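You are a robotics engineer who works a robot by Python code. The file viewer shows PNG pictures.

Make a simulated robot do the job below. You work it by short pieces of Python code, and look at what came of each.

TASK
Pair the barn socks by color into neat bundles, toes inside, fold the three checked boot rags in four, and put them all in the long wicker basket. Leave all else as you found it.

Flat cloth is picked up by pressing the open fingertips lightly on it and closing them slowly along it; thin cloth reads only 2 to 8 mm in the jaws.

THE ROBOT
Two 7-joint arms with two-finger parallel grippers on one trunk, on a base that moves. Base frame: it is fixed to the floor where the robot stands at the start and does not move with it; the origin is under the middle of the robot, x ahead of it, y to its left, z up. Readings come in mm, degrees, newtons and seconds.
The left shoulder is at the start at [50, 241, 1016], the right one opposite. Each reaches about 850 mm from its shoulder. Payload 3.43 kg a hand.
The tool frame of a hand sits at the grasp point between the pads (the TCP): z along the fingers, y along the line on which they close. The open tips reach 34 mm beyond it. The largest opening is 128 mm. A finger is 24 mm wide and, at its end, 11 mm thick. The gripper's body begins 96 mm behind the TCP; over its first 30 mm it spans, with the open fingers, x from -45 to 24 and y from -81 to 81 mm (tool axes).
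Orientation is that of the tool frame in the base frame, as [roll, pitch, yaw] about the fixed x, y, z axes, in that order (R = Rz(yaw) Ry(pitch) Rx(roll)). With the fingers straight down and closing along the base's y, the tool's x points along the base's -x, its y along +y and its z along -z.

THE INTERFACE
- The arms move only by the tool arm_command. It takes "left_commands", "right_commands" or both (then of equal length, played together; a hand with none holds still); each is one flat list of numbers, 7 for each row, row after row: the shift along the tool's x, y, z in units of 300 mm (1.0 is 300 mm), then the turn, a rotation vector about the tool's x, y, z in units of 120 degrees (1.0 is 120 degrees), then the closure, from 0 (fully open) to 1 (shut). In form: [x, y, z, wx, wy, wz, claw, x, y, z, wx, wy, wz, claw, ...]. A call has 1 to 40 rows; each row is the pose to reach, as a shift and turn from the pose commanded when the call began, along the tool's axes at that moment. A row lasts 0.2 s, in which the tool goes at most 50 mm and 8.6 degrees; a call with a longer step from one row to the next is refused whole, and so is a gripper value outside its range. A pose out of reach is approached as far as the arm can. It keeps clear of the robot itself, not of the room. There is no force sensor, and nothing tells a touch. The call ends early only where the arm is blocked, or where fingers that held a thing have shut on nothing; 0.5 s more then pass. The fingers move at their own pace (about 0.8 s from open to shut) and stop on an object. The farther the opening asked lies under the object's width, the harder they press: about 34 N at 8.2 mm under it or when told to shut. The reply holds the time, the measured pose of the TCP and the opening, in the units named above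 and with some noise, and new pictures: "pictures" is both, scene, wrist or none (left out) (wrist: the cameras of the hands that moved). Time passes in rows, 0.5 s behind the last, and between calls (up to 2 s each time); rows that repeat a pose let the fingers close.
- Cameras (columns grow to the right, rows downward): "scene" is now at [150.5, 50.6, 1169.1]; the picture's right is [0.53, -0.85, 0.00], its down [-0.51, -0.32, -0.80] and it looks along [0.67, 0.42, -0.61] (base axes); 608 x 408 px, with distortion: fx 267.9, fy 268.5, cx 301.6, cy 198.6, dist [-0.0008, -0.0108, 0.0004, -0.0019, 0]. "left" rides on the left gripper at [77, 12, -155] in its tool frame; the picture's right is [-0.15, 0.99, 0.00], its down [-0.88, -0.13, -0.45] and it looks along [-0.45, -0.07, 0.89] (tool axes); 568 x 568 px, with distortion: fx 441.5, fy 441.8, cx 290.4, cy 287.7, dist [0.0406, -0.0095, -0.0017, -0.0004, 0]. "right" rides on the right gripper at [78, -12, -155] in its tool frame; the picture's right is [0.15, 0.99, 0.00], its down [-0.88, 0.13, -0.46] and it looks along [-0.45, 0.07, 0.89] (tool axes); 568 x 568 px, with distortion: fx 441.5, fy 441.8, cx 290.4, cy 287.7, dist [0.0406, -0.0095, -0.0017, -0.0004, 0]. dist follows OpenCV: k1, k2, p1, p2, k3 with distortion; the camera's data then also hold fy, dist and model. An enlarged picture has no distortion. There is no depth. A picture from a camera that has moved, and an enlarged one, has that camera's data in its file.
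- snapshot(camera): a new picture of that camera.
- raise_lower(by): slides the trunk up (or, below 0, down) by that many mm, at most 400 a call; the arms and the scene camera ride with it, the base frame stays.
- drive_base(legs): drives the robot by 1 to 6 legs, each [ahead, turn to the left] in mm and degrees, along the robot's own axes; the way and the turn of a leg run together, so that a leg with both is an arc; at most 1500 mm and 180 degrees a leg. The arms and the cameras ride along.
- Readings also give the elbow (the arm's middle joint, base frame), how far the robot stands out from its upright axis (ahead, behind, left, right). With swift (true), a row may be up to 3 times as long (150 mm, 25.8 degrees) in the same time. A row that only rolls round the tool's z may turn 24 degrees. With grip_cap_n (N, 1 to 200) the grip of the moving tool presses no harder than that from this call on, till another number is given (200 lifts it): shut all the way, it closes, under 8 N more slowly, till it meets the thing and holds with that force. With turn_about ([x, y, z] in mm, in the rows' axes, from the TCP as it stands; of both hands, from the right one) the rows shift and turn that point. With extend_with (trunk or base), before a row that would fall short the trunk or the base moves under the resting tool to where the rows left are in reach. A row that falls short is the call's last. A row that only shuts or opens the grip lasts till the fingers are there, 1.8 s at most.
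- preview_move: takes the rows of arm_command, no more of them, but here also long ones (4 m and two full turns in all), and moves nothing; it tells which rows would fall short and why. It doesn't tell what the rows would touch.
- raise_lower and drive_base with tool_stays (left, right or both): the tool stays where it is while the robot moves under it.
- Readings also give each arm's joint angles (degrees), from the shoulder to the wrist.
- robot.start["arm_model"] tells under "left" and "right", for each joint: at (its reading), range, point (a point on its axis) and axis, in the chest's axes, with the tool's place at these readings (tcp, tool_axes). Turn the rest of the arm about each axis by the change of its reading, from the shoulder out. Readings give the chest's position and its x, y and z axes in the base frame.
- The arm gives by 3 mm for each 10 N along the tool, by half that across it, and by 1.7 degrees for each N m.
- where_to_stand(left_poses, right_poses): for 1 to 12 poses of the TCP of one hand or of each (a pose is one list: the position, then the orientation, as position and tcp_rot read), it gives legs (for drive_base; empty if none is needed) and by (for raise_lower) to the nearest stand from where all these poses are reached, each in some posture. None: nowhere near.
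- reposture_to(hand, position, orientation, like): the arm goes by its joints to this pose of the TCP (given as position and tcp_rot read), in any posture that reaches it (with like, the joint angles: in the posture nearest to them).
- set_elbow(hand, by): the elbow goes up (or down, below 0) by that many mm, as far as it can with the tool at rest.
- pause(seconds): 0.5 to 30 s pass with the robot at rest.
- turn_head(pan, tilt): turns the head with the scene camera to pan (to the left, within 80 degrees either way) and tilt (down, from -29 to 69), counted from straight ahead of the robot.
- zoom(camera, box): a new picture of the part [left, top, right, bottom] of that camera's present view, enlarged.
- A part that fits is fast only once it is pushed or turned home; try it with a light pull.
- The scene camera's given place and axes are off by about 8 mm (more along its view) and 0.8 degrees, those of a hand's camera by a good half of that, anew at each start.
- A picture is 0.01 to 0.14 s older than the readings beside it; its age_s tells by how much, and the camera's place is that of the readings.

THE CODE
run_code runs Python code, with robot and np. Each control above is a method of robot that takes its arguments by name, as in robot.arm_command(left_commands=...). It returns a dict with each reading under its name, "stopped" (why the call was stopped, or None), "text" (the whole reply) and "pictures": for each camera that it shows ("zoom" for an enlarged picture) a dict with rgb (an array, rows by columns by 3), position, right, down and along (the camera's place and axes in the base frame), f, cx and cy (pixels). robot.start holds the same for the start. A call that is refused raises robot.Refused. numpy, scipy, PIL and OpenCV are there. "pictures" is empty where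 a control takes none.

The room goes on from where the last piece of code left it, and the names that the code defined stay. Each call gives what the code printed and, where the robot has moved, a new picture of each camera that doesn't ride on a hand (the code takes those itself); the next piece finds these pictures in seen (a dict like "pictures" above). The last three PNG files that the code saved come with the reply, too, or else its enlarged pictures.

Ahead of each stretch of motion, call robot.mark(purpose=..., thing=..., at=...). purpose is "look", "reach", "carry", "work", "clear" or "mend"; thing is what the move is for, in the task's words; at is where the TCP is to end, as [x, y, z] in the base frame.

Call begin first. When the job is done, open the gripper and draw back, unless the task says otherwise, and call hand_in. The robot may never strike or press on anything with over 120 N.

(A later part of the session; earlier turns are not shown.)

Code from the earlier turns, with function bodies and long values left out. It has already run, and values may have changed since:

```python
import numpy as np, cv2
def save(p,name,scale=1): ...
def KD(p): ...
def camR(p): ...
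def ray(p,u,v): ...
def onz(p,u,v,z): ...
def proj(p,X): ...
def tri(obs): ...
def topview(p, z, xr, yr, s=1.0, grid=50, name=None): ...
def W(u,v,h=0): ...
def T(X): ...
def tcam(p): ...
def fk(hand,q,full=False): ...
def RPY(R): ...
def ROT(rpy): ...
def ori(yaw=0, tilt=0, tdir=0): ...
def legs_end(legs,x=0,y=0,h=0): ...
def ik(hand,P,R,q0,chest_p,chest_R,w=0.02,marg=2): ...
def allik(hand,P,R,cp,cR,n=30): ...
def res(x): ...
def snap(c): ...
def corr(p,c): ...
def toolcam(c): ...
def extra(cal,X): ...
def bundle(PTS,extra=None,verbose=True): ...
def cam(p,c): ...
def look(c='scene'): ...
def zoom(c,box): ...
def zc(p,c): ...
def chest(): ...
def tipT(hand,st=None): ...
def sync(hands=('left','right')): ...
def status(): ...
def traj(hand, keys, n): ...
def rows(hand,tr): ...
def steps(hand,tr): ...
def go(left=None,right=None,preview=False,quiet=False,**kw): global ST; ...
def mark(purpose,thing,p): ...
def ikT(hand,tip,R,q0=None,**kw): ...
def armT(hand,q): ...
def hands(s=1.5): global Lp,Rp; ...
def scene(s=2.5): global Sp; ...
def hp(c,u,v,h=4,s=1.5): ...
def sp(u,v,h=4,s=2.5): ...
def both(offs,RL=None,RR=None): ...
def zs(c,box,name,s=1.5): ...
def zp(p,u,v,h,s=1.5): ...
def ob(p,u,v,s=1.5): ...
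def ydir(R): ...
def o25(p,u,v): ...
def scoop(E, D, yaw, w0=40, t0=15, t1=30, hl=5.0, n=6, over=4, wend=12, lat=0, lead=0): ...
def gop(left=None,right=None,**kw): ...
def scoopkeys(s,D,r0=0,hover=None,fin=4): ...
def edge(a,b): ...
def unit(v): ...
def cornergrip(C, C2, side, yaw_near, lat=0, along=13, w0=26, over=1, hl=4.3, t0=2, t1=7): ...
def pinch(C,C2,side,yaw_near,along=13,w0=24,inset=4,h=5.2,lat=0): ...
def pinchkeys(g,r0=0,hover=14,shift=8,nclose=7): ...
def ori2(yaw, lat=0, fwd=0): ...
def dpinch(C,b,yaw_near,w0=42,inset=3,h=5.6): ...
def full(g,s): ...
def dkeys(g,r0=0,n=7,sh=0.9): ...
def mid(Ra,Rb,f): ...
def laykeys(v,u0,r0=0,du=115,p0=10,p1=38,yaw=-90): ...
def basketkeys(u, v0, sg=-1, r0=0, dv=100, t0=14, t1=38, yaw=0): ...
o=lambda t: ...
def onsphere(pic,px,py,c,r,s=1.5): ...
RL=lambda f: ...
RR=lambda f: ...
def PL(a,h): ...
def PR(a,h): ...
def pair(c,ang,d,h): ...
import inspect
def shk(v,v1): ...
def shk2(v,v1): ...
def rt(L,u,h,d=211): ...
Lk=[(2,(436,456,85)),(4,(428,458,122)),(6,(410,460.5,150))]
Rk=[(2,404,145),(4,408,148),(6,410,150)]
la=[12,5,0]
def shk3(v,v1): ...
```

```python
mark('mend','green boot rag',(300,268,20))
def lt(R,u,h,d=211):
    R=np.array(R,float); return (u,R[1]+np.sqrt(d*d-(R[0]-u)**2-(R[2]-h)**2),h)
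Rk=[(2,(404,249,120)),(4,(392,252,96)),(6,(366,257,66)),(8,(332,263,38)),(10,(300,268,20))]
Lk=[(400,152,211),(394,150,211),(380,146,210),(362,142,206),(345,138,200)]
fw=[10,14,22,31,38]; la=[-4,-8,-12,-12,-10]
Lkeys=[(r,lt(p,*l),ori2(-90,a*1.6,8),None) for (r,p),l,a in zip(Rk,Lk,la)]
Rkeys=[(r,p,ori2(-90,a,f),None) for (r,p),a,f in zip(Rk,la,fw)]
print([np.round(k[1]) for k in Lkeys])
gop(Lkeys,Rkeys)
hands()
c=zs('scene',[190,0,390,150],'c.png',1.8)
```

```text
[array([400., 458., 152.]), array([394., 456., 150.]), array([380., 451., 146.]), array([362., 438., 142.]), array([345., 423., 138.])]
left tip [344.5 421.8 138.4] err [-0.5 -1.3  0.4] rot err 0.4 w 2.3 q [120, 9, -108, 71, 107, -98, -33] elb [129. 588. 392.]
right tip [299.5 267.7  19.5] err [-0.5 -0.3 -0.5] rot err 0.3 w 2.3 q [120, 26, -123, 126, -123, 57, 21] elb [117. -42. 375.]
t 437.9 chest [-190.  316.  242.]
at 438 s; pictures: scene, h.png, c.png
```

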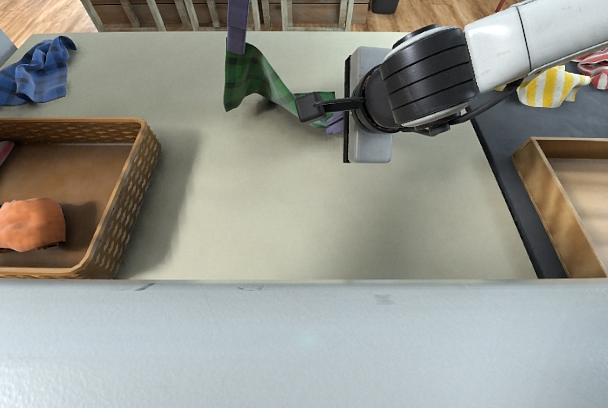

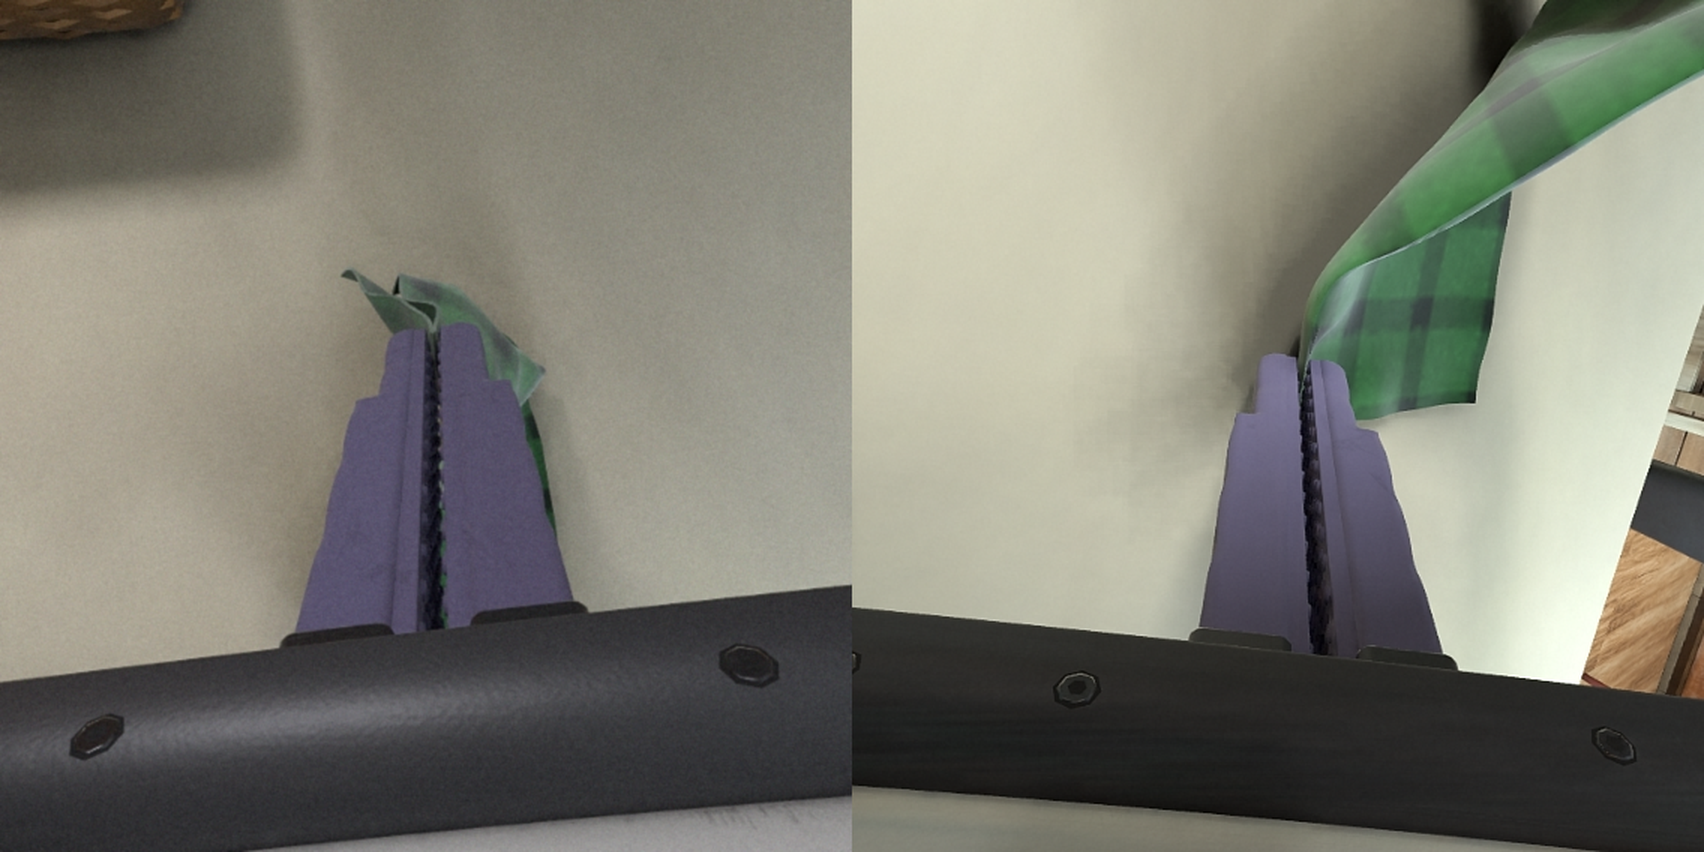

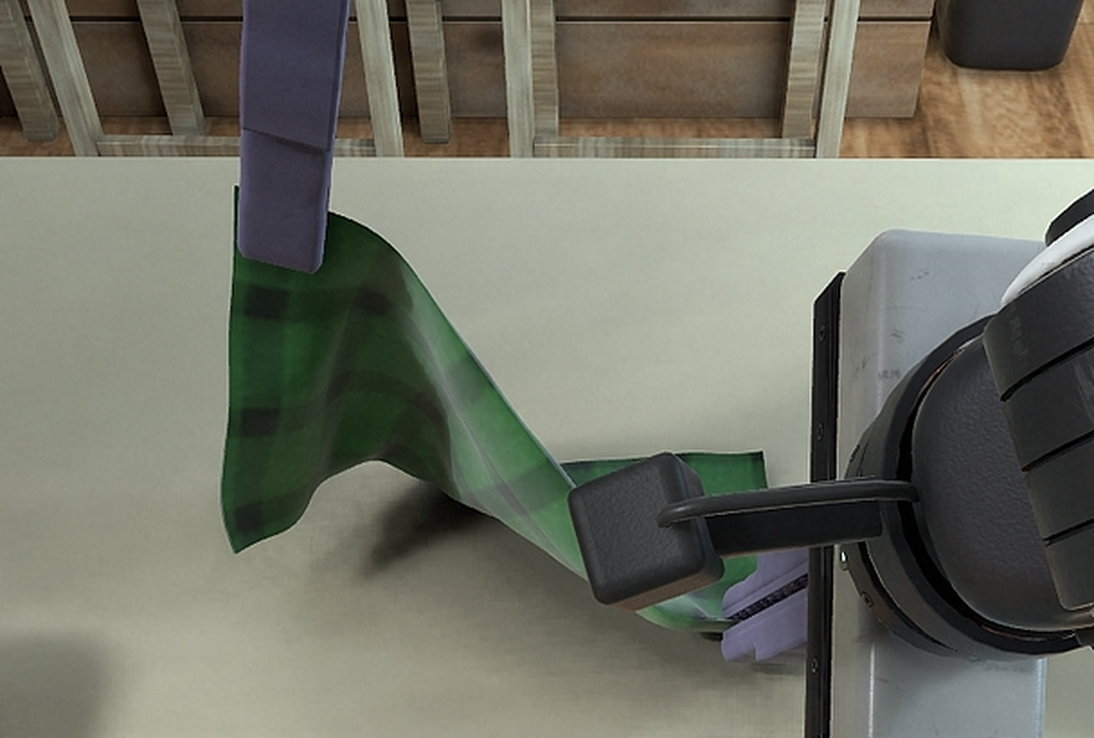

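```python
a=zs('right',[330,170,450,290],'a.png',1.5)
b=zs('left',[215,160,325,270],'b.png',1.3)
c=zs('scene',[285,72,345,112],'c.png',1.5)
```

```text
at 438 s; pictures: a.png, b.png, c.png
```

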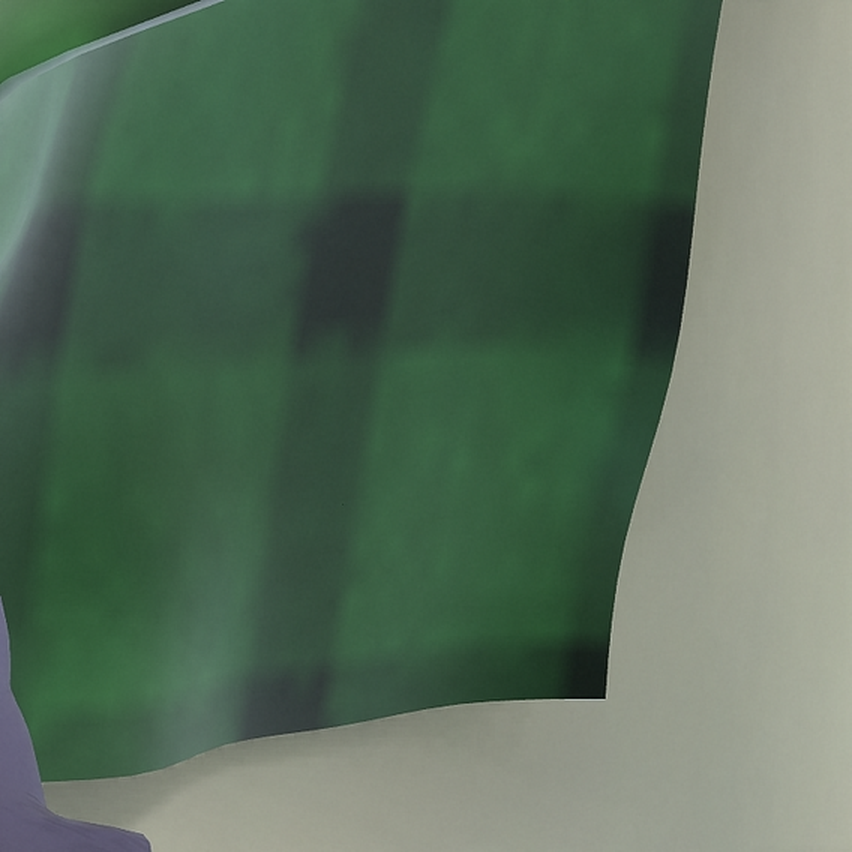

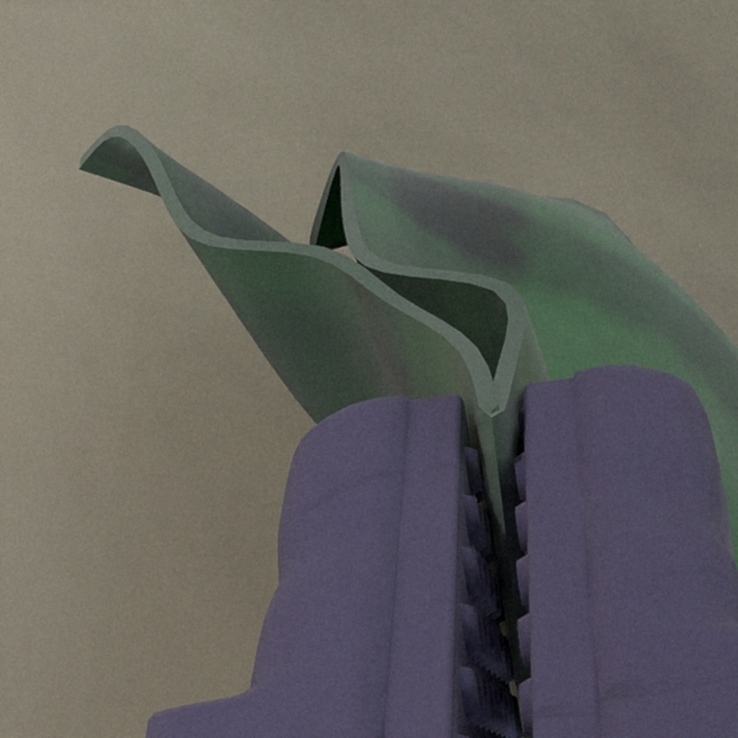

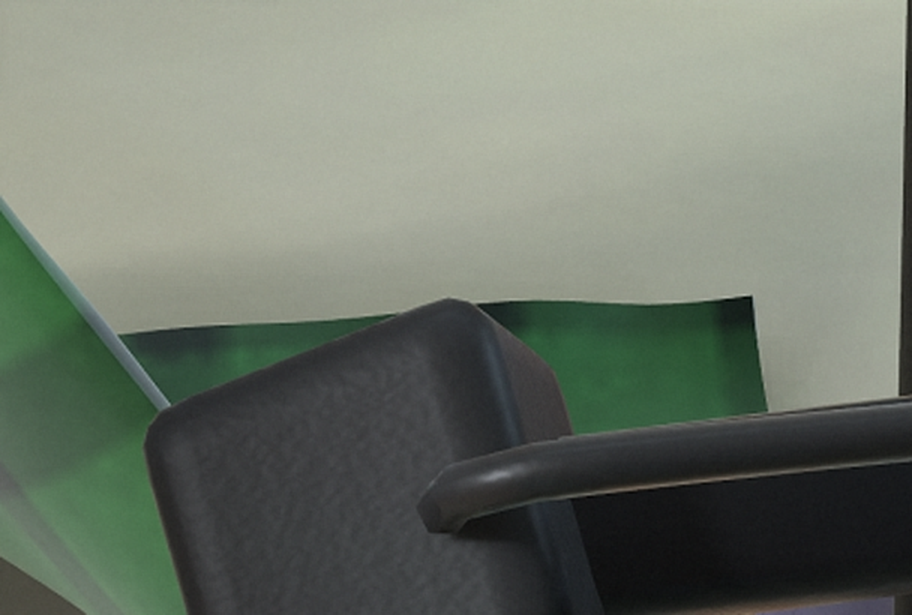

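```python
mark('mend','green boot rag',(222,460.5,150))
Rk=[(2,(284,264,42)),(4,(264,258,78)),(6,(240,252,118)),(8,(222,248,150))]
Lk=[(322,142,205),(285,147,209),(248,150,211),(222,150,212)]
fw=[30,20,10,4]; la=[-11,-10,-5,0]
Lkeys=[(r,lt(p,*l),ori2(-90,a*1.4,f2),None) for (r,p),l,a,f2 in zip(Rk,Lk,la,[7,6,5,4])]
Rkeys=[(r,p,ori2(-90,a,f),None) for (r,p),a,f in zip(Rk,la,fw)]
print([np.round(k[1]) for k in Lkeys])
def awaykeys(v,u0,r0=0,du=125,p0=4,p1=-30):
    o=lambda f: ori2(-90,0,p0+(p1-p0)*f)
    return [(r0+2,(u0+6,v,118),o(.15),None),(r0+4,(u0+du*.3,v,88),o(.35),None),(r0+6,(u0+du*.58,v,58),o(.6),None),(r0+8,(u0+du*.83,v,34),o(.85),None),(r0+10,(u0+du,v,20),o(1),None)]
go(Lkeys+awaykeys(460.5,222,8),Rkeys+awaykeys(248,222,8),preview=True)
```

```text
[array([322., 439., 142.]), array([285., 454., 147.]), array([248., 460., 150.]), array([222., 460., 150.])]
{'left': (25.4, 4.2), 'right': (25.4, 5.6)}
left hand would fall short: row 18 (row 18: joint 6 at its end (1 is at the shoulder); short by 12.0 mm and 3.0 degrees; no clear posture reaches the last pose from here; it does with the base 100.0 mm ahead and 0.0 to the left; it does with the tool turned by [23.0, -16.0, -11.0] degrees about the base axes; with extend_with the robot looks for a place from which the rows are in reach)
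right hand would fall short: row 17, 18 (row 17: joint 6 at its end (1 is at the shoulder); short by 12.0 mm and 2.0 degrees; no clear posture reaches the last pose from here; it does with the base 100.0 mm ahead and 0.0 to the left; it does with the tool turned by [23.0, -16.0, -11.0] degrees about the base axes; with extend_with the robot looks for a place from which the rows are in reach)
at 438 s; pictures: scene
```

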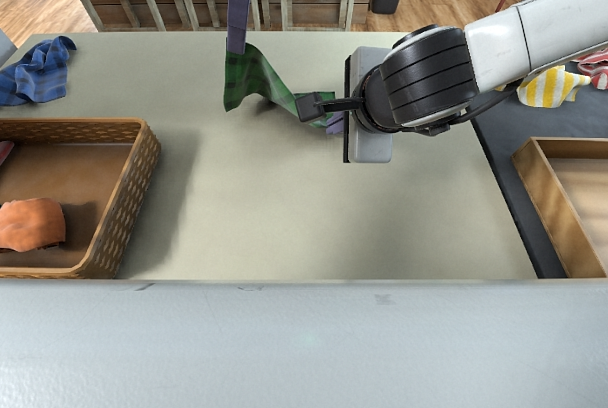

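```python
gop(Lkeys,Rkeys)
a=zs('left',[170,90,410,330],'a.png',1.3)
b=zs('right',[170,40,410,330],'b.png',1.3)
c=zs('scene',[170,0,400,165],'c.png',1.5)
go(awaykeys(460.5,222,0,p1=-18),awaykeys(248,222,0,p1=-18),preview=True)
```

```text
left tip [221.4 458.  150.8] err [-0.6 -2.   0.8] rot err 0.2 w 2.3 q [126, 36, -101, 106, 117, -92, -23] elb [ 71. 727. 394.]
right tip [222.1 248.4 150.2] err [0.1 0.4 0.2] rot err 0.2 w 2.3 q [132, 23, -108, 100, -56, 83, -20] elb [ 83. -27. 435.]
t 440.7 chest [-190.  316.  242.]
{'left': (24.6, 2.8), 'right': (24.6, 2.8)}
every row is in reach
at 442 s; pictures: scene, a.png, b.png, c.png
```

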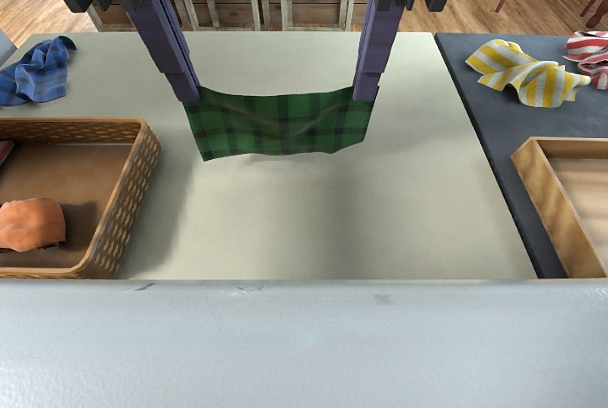

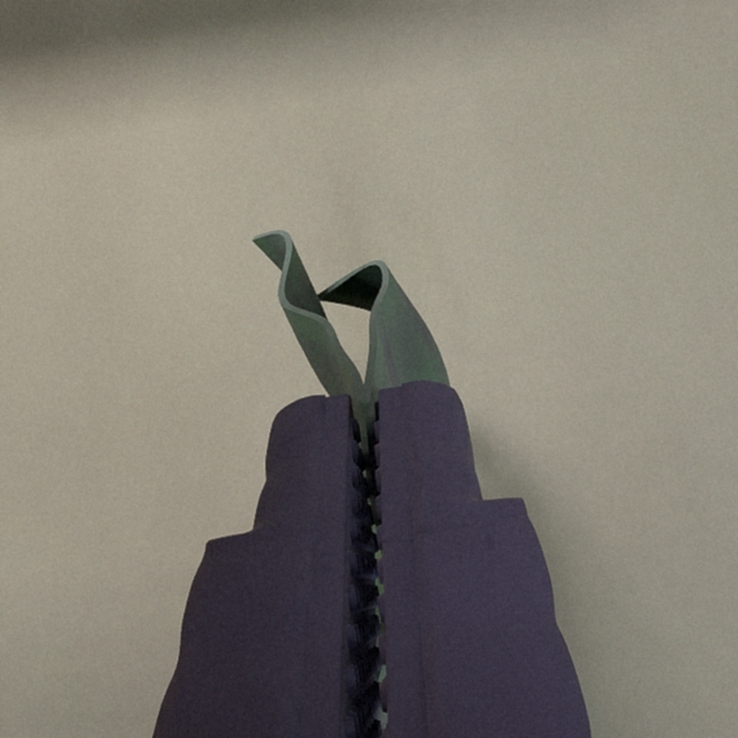

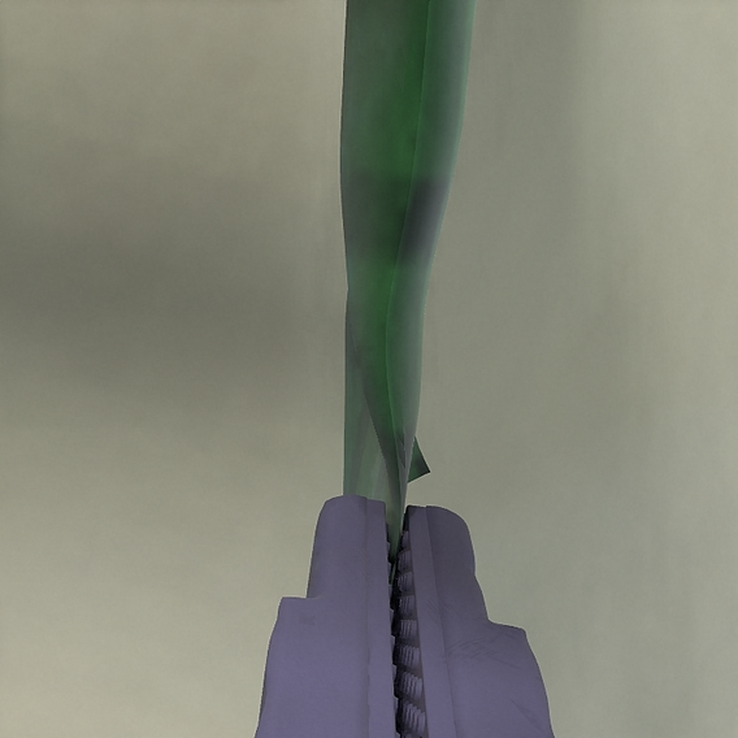

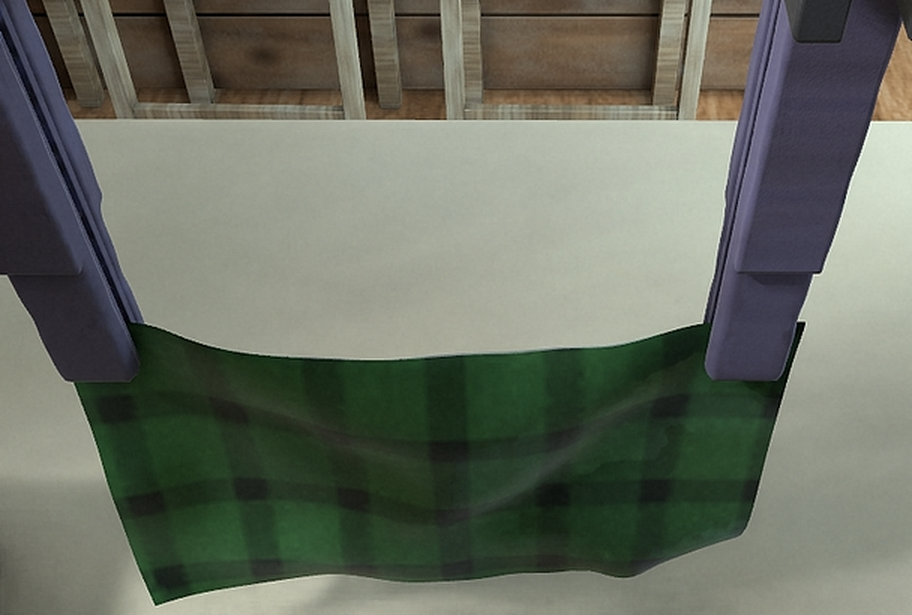

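```python
mark('carry','green boot rag',(258,460.5,19))
def lay2(v):
    return [(4,(372,v,152),ori2(-90,0,10),None),(5,(378,v,146),None,None),(7,(370,v,118),ori2(-90,0,16),None),(9,(338,v,84),ori2(-90,0,25),None),(11,(302,v,52),ori2(-90,0,34),None),(13,(272,v,29),ori2(-90,0,42),None),(15,(254,v,19),ori2(-90,0,47),None)]
gop(lay2(461),lay2(247.5))
hands()
c=zs('scene',[170,40,400,175],'c.png',1.8)
```

```text
left tip [255.7 460.2  19.4] err [ 1.7 -0.8  0.4] rot err 0.5 w 2.3 q [112, 36, -121, 144, 41, -83, 27] elb [103. 728. 331.]
right tip [253.5 247.8  19.5] err [-0.5  0.3  0.5] rot err 0.3 w 2.3 q [127, 9, -128, 137, -128, 73, 48] elb [117.  44. 416.]
t 445.7 chest [-190.  317.  242.]
at 446 s; pictures: scene, h.png, c.png
```

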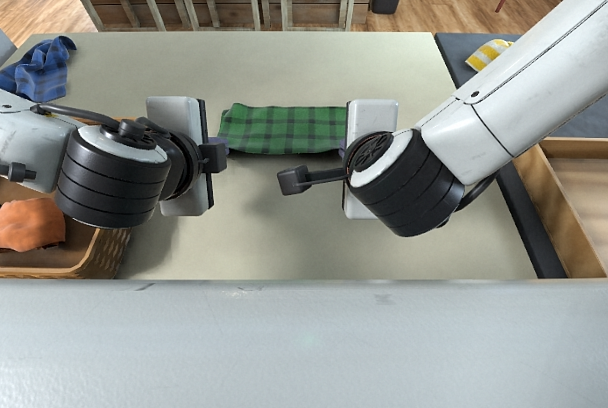

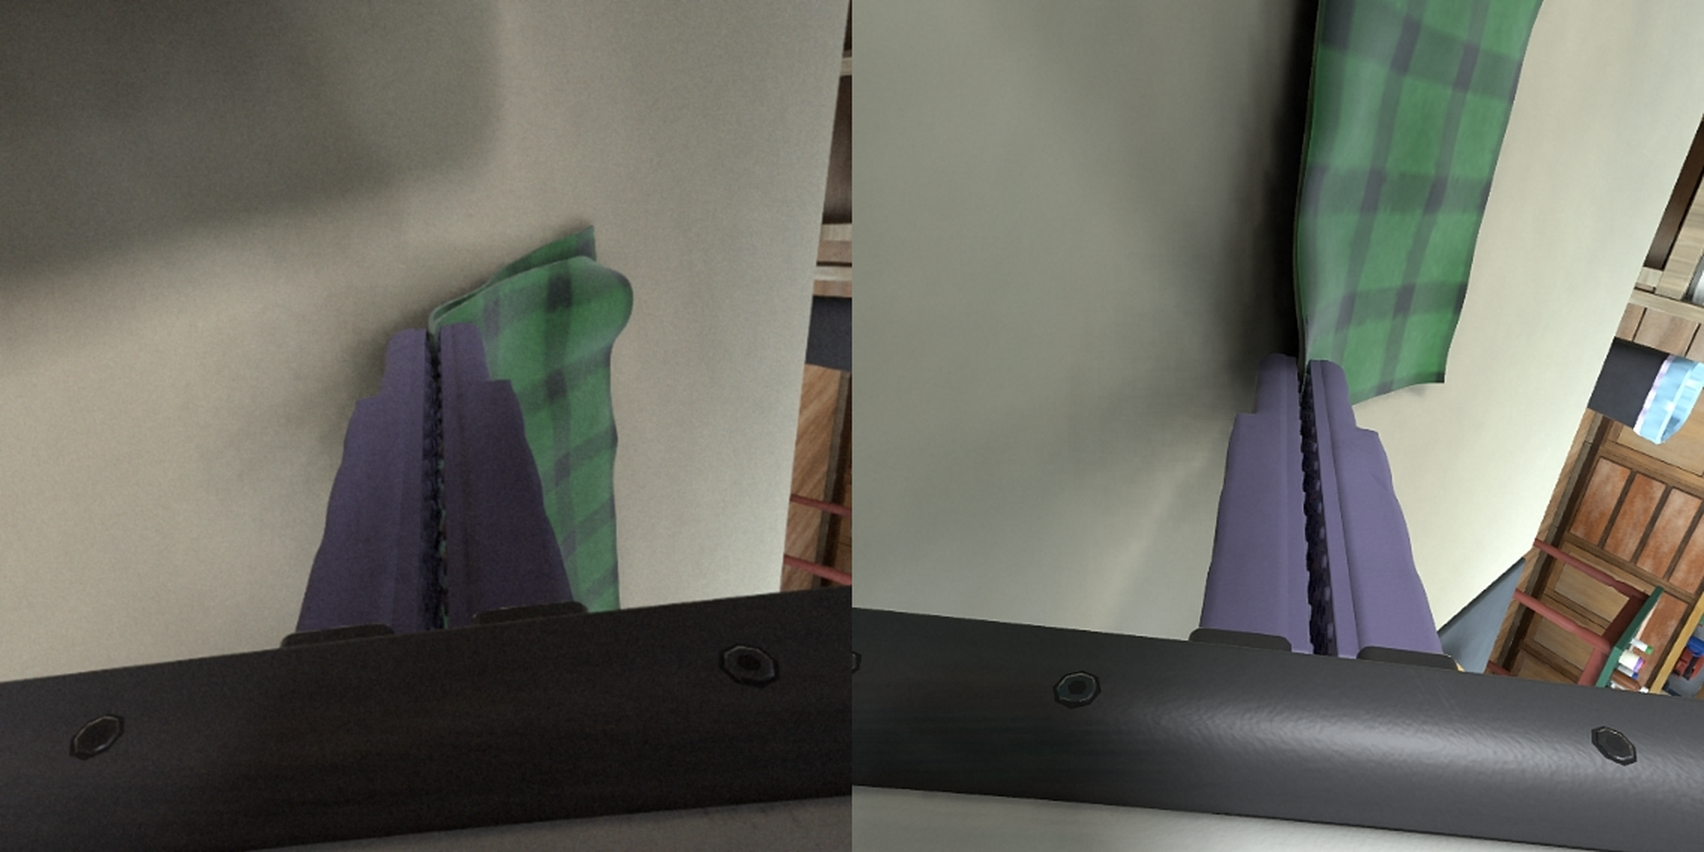

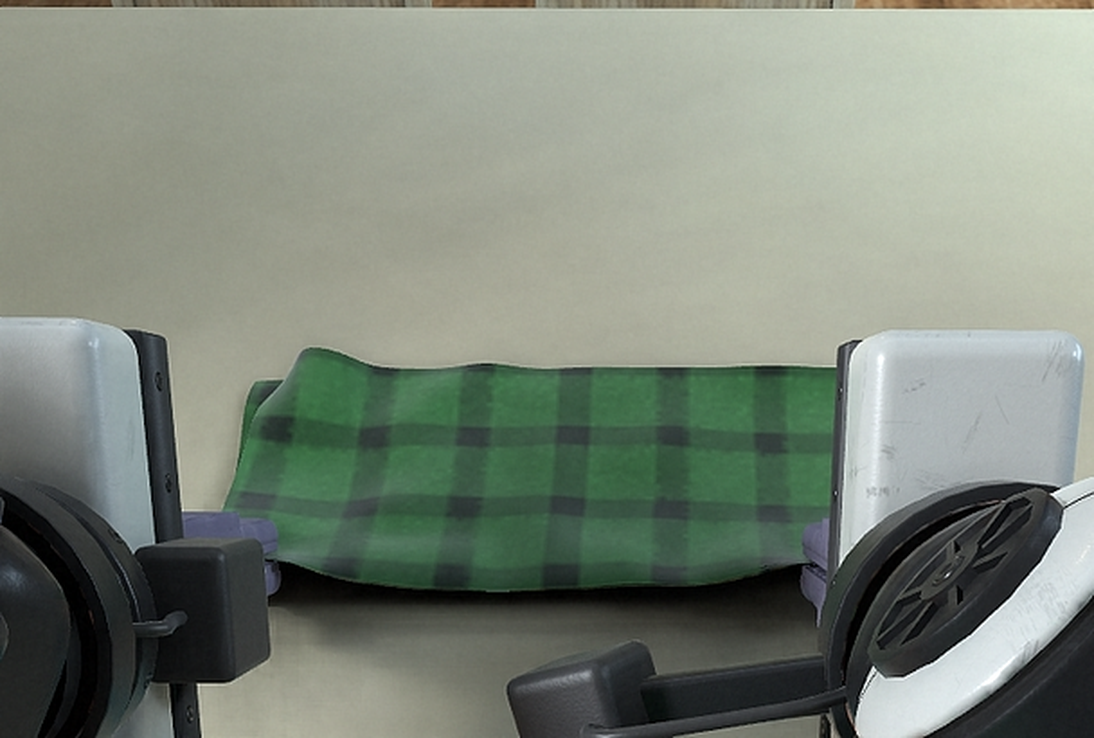

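```python
a=zs('left',[320,135,440,255],'a.png',1.5)
b=zs('right',[320,180,420,280],'b.png',1.3)
c=zs('scene',[212,96,272,136],'c.png',1.5)
```

```text
at 446 s; pictures: a.png, b.png, c.png
```

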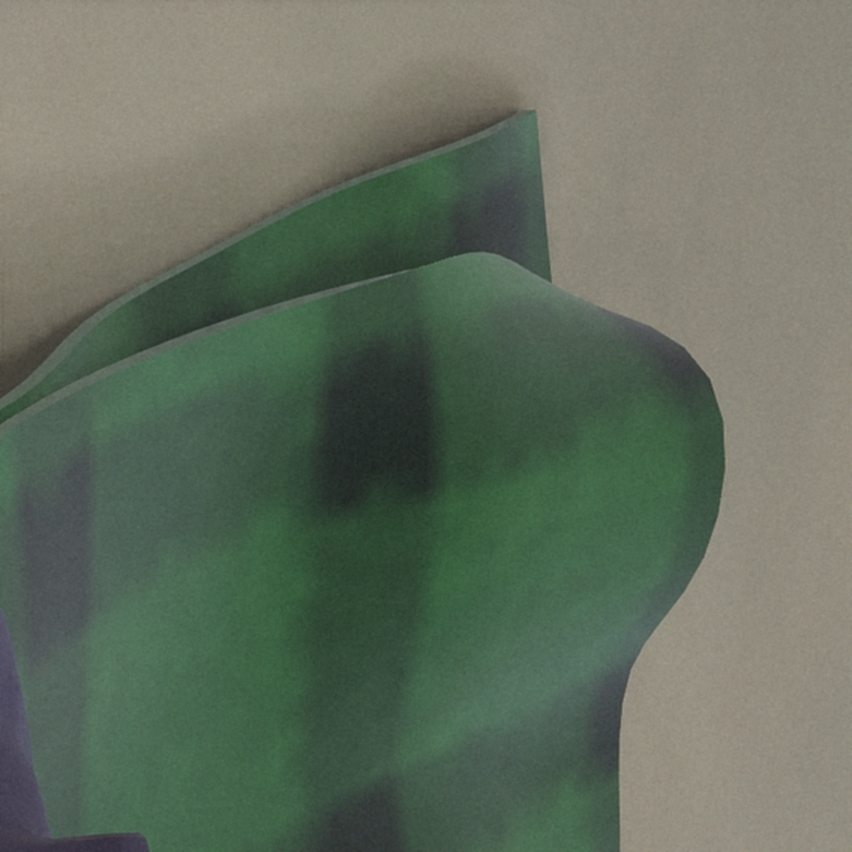

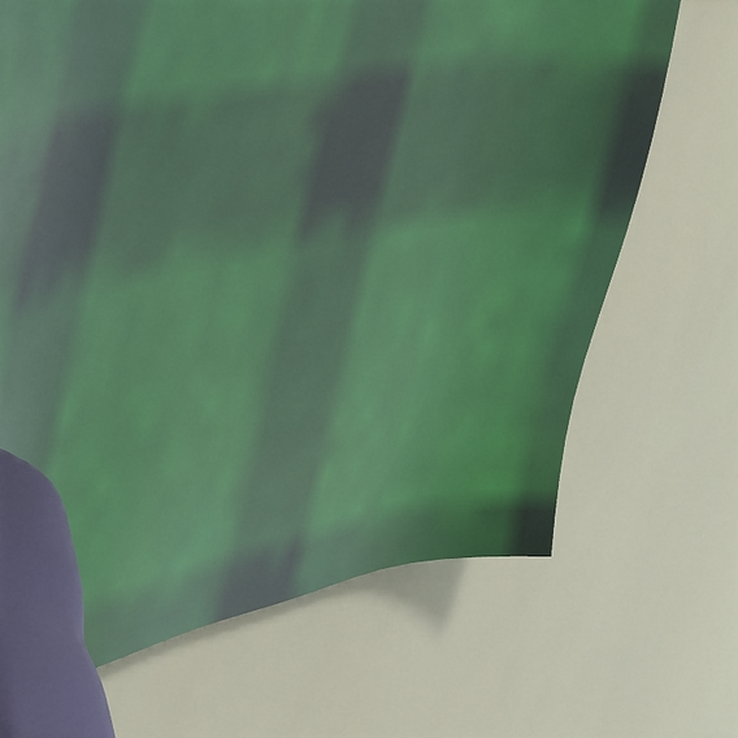

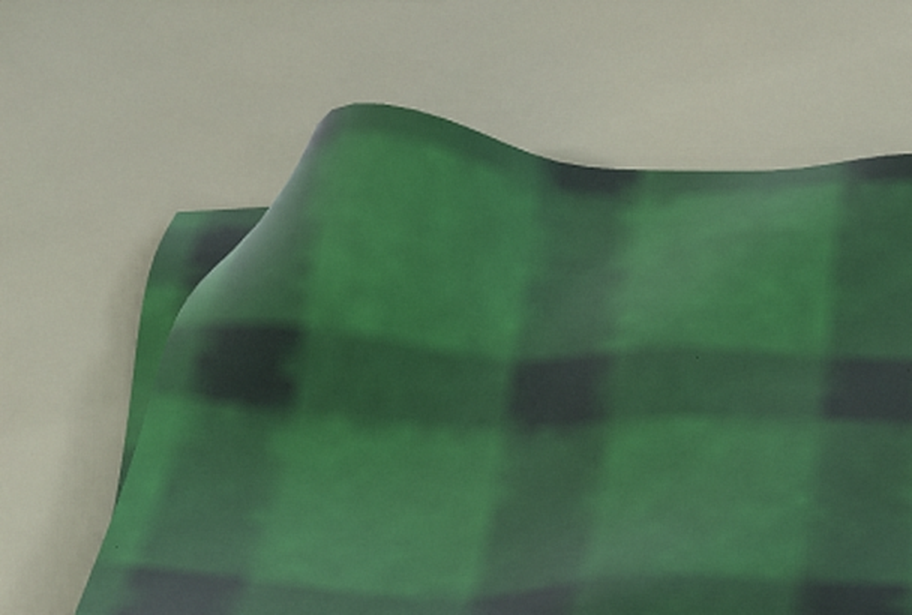

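```python
mark('work','green boot rag',(252,437,18))
gop([(2,(253,453,18),ori2(-78,0,47),None),(5,(251,436,18),ori2(-72,0,47),None)],
    [(2,(253,255,18),ori2(-102,0,47),None),(5,(251,272,18),ori2(-108,0,47),None)])
hands()
c=zs('scene',[170,40,400,175],'c.png',1.8)
```

```text
left tip [253.  434.7  18.4] err [ 2.  -1.3  0.4] rot err 0.6 w 2.3 q [107, 31, -115, 142, 43, -88, 45] elb [123. 704. 313.]
right tip [251.5 272.6  18.2] err [0.5 0.6 0.2] rot err 0.3 w 2.3 q [121, 8, -122, 134, -126, 78, 63] elb [132.  53. 393.]
t 447.4 chest [-190.  316.  241.]
at 447 s; pictures: scene, h.png, c.png
```

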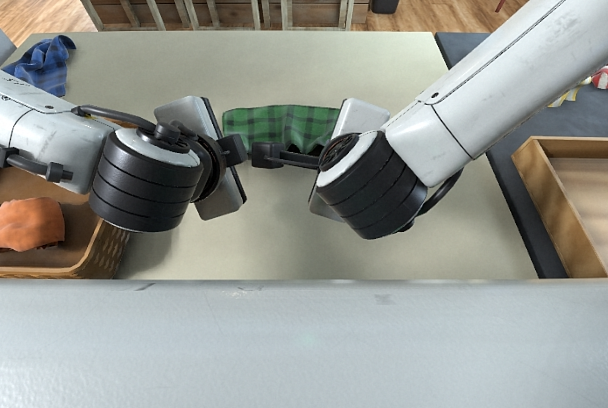

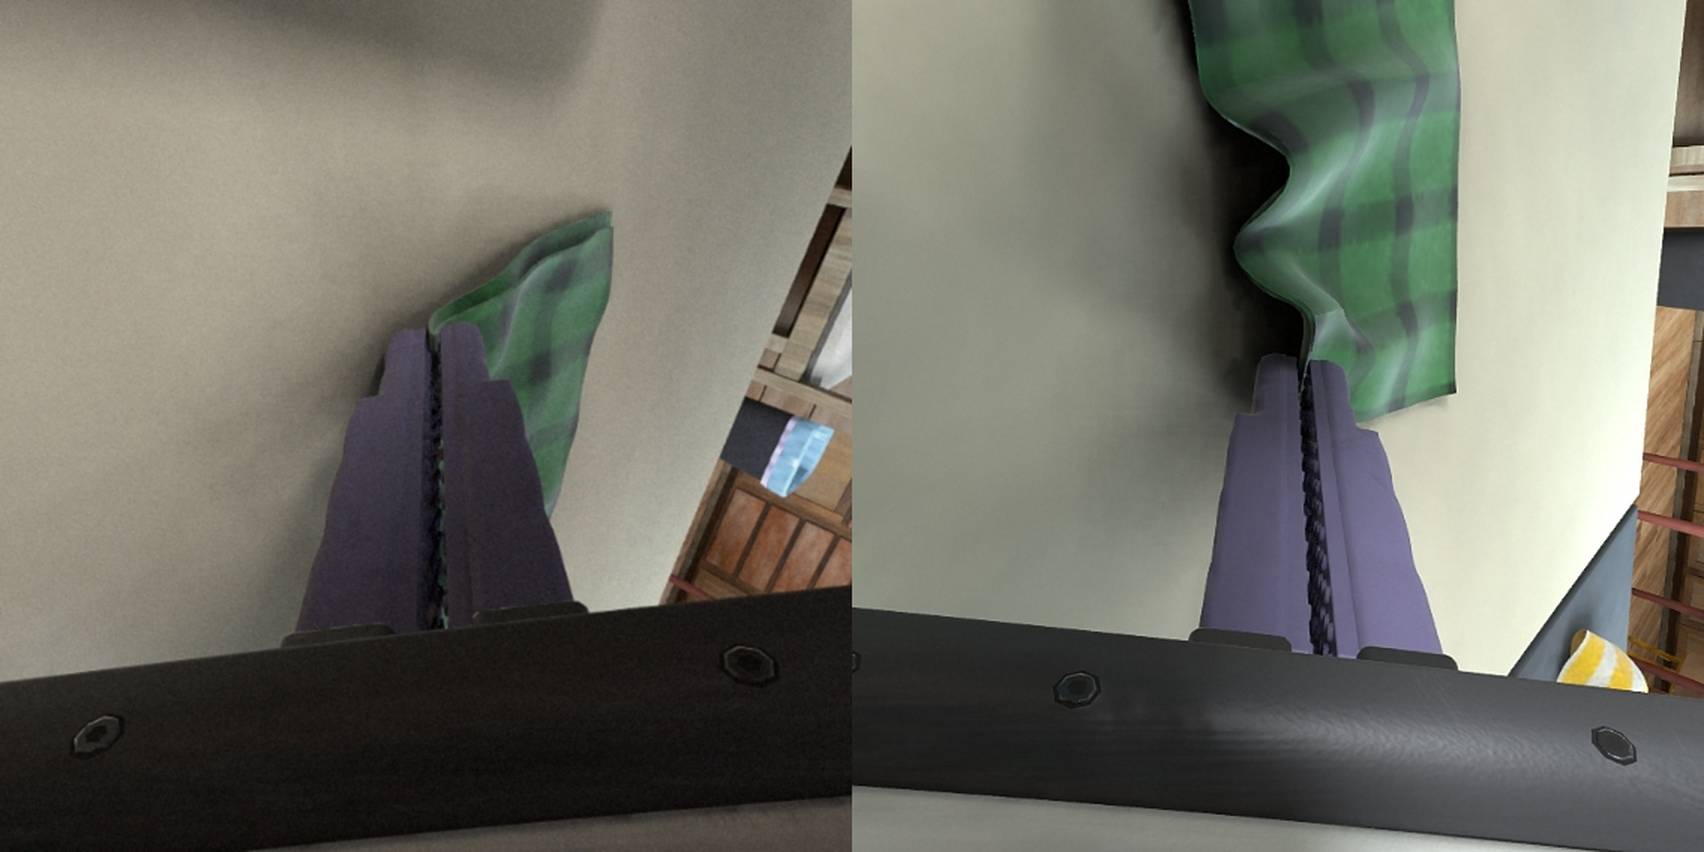

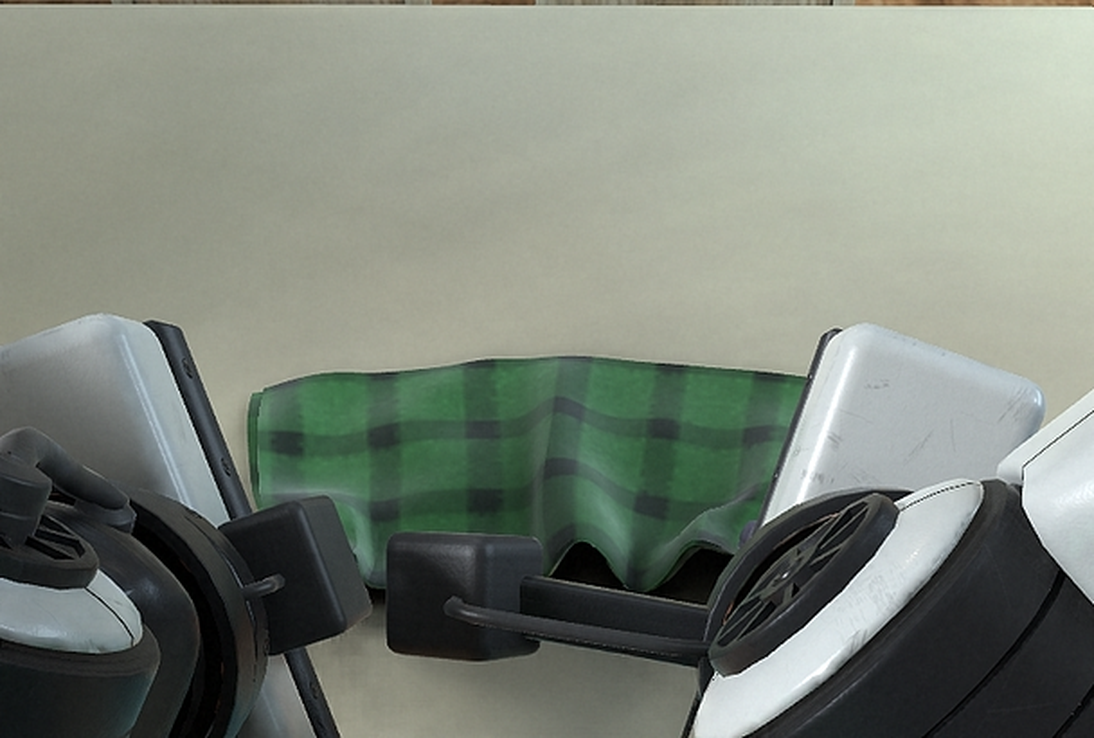

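```python
a=zs('left',[310,120,430,240],'a.png',1.3)
b=zs('right',[220,10,420,210],'b.png',1.5)
c=zs('scene',[250,95,340,160],'c.png',1.8)
```

```text
at 447 s; pictures: a.png, b.png, c.png
```

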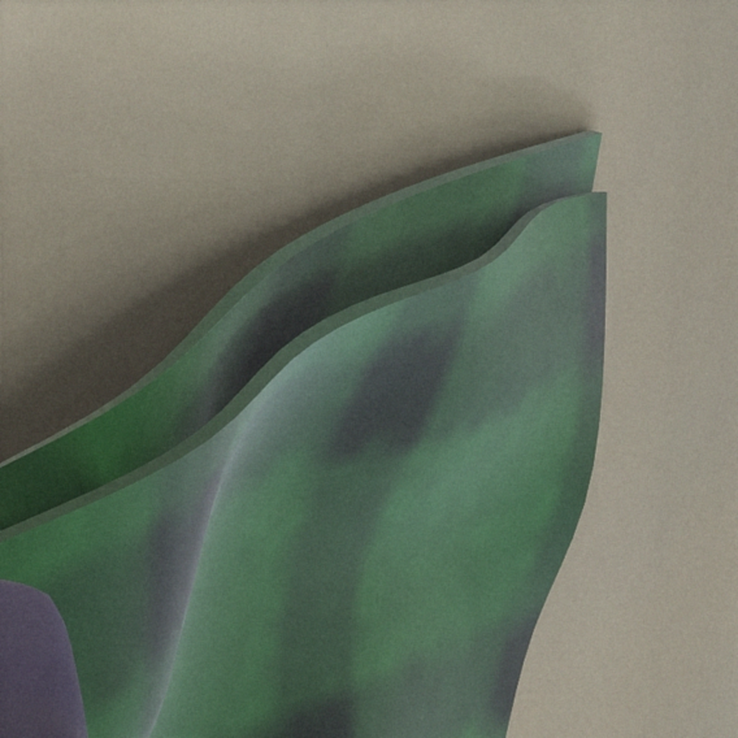

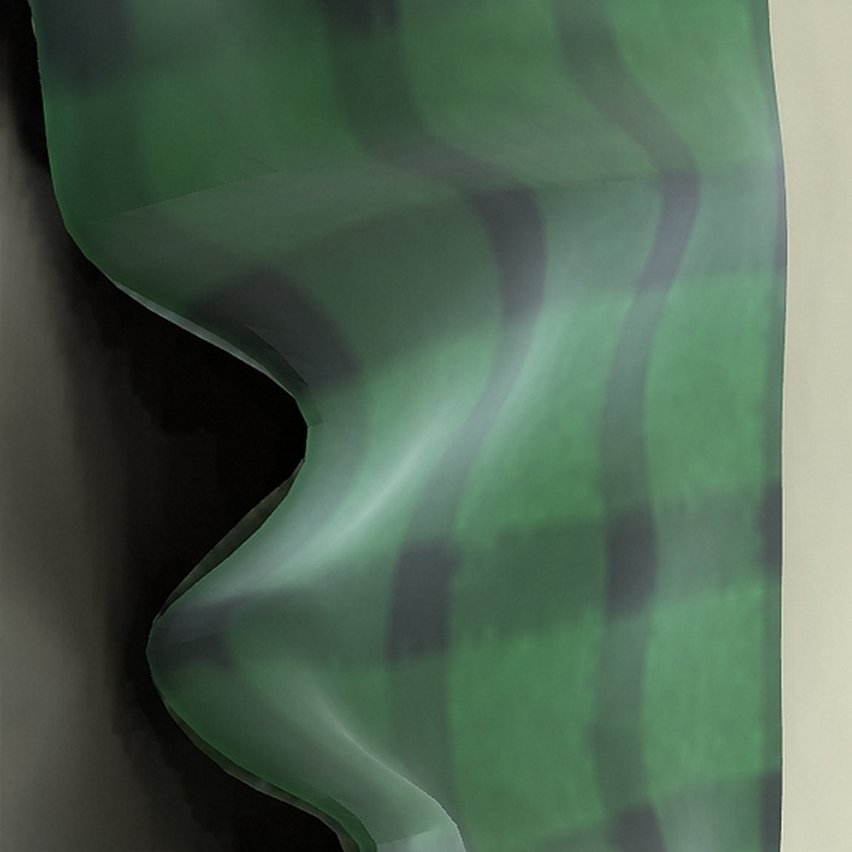

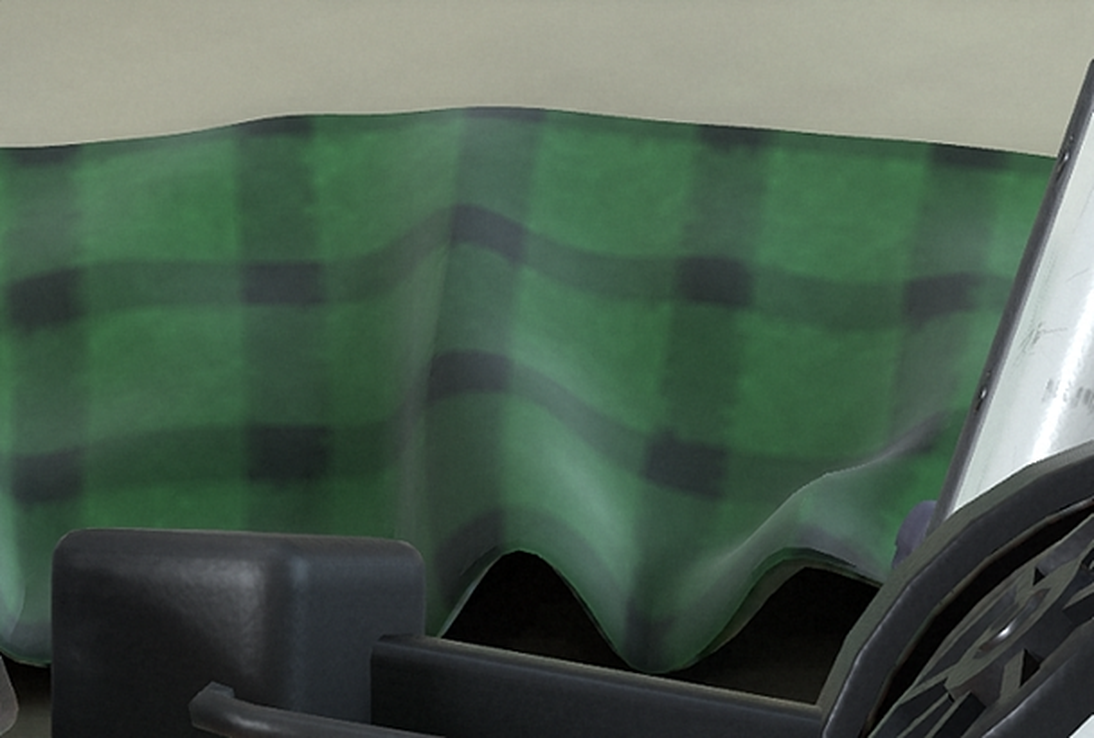

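```python
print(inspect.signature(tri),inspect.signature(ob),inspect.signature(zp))
p1=tri([ob(c,470,370,1.8),ob(b,515,250,1.5)]) if True else None
print(p1)
print(tri([ob(c,487,228,1.8),ob(b,675,230,1.5)]))
print(tri([ob(c,520,550,1.8),ob(b,308,440,1.5)]))
```

```text
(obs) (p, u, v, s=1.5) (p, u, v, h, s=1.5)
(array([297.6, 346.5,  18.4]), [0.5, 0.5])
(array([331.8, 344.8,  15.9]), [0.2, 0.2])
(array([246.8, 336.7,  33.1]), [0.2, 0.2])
at 447 s; pictures: none, as the robot has not moved
```

```python
mark('reach','green boot rag',(322,352,85))
Lk=[(2,(248,436,23),None,24),(4,(220,438,34),None,30),(7,(225,445,95),ori2(-58,0,30),40),(11,(290,400,120),ori2(-30,0,8),50),(16,(322,352,85),ori2(0,0,-14),56)]
Rk=[(2,(248,272,23),None,24),(4,(220,270,34),None,30),(7,(205,272,48),ori2(-96,0,48),32),(10,(200,280,50),ori2(-90,0,50),32),(16,(205,335,48),None,32)]
go(Lk,Rk,preview=True)
```

```text
{'left': (27.2, 8.9), 'right': (16.0, 4.0)}
left hand would fall short: row 3, 4 (row 3: joint 4 at its end (1 is at the shoulder); short by 7.0 mm and 0.0 degrees; another posture of the arm reaches the last pose; with extend_with the robot looks for a place from which the rows are in reach)
at 447 s; pictures: scene
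```

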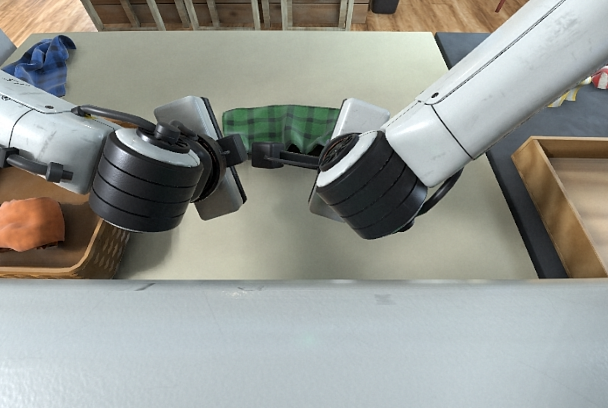

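```python
Lk=[(2,(248,436,22),ori2(-72,0,44),24),(4,(222,438,32),ori2(-74,0,35),30),(7,(228,445,95),ori2(-60,0,22),40),(12,(290,400,120),ori2(-30,0,3),50),(17,(322,352,85),ori2(0,0,-14),56)]
Rk=[(2,(248,272,23),None,24),(4,(222,270,33),ori2(-104,0,43),30),(7,(215,272,46),ori2(-96,0,42),32),(11,(213,280,48),ori2(-90,0,44),32),(17,(213,335,46),ori2(-90,0,48),32)]
gop(Lk,Rk)
hands()
c=zs('scene',[170,40,400,175],'c.png',1.8)
```

```text
left tip [324.8 350.3  84.6] err [ 2.8 -1.7 -0.4] rot err 0.5 w 56.8 q [105, 0, -101, 44, 118, -104, 45] elb [159. 538. 320.]
right tip [213.1 335.3  45.9] err [ 0.1  0.3 -0.1] rot err 0.3 w 30.3 q [127, -6, -113, 128, -112, 80, 49] elb [111. 128. 422.]
t 451.6 chest [-190.  316.  243.]
at 452 s; pictures: scene, h.png, c.png
```

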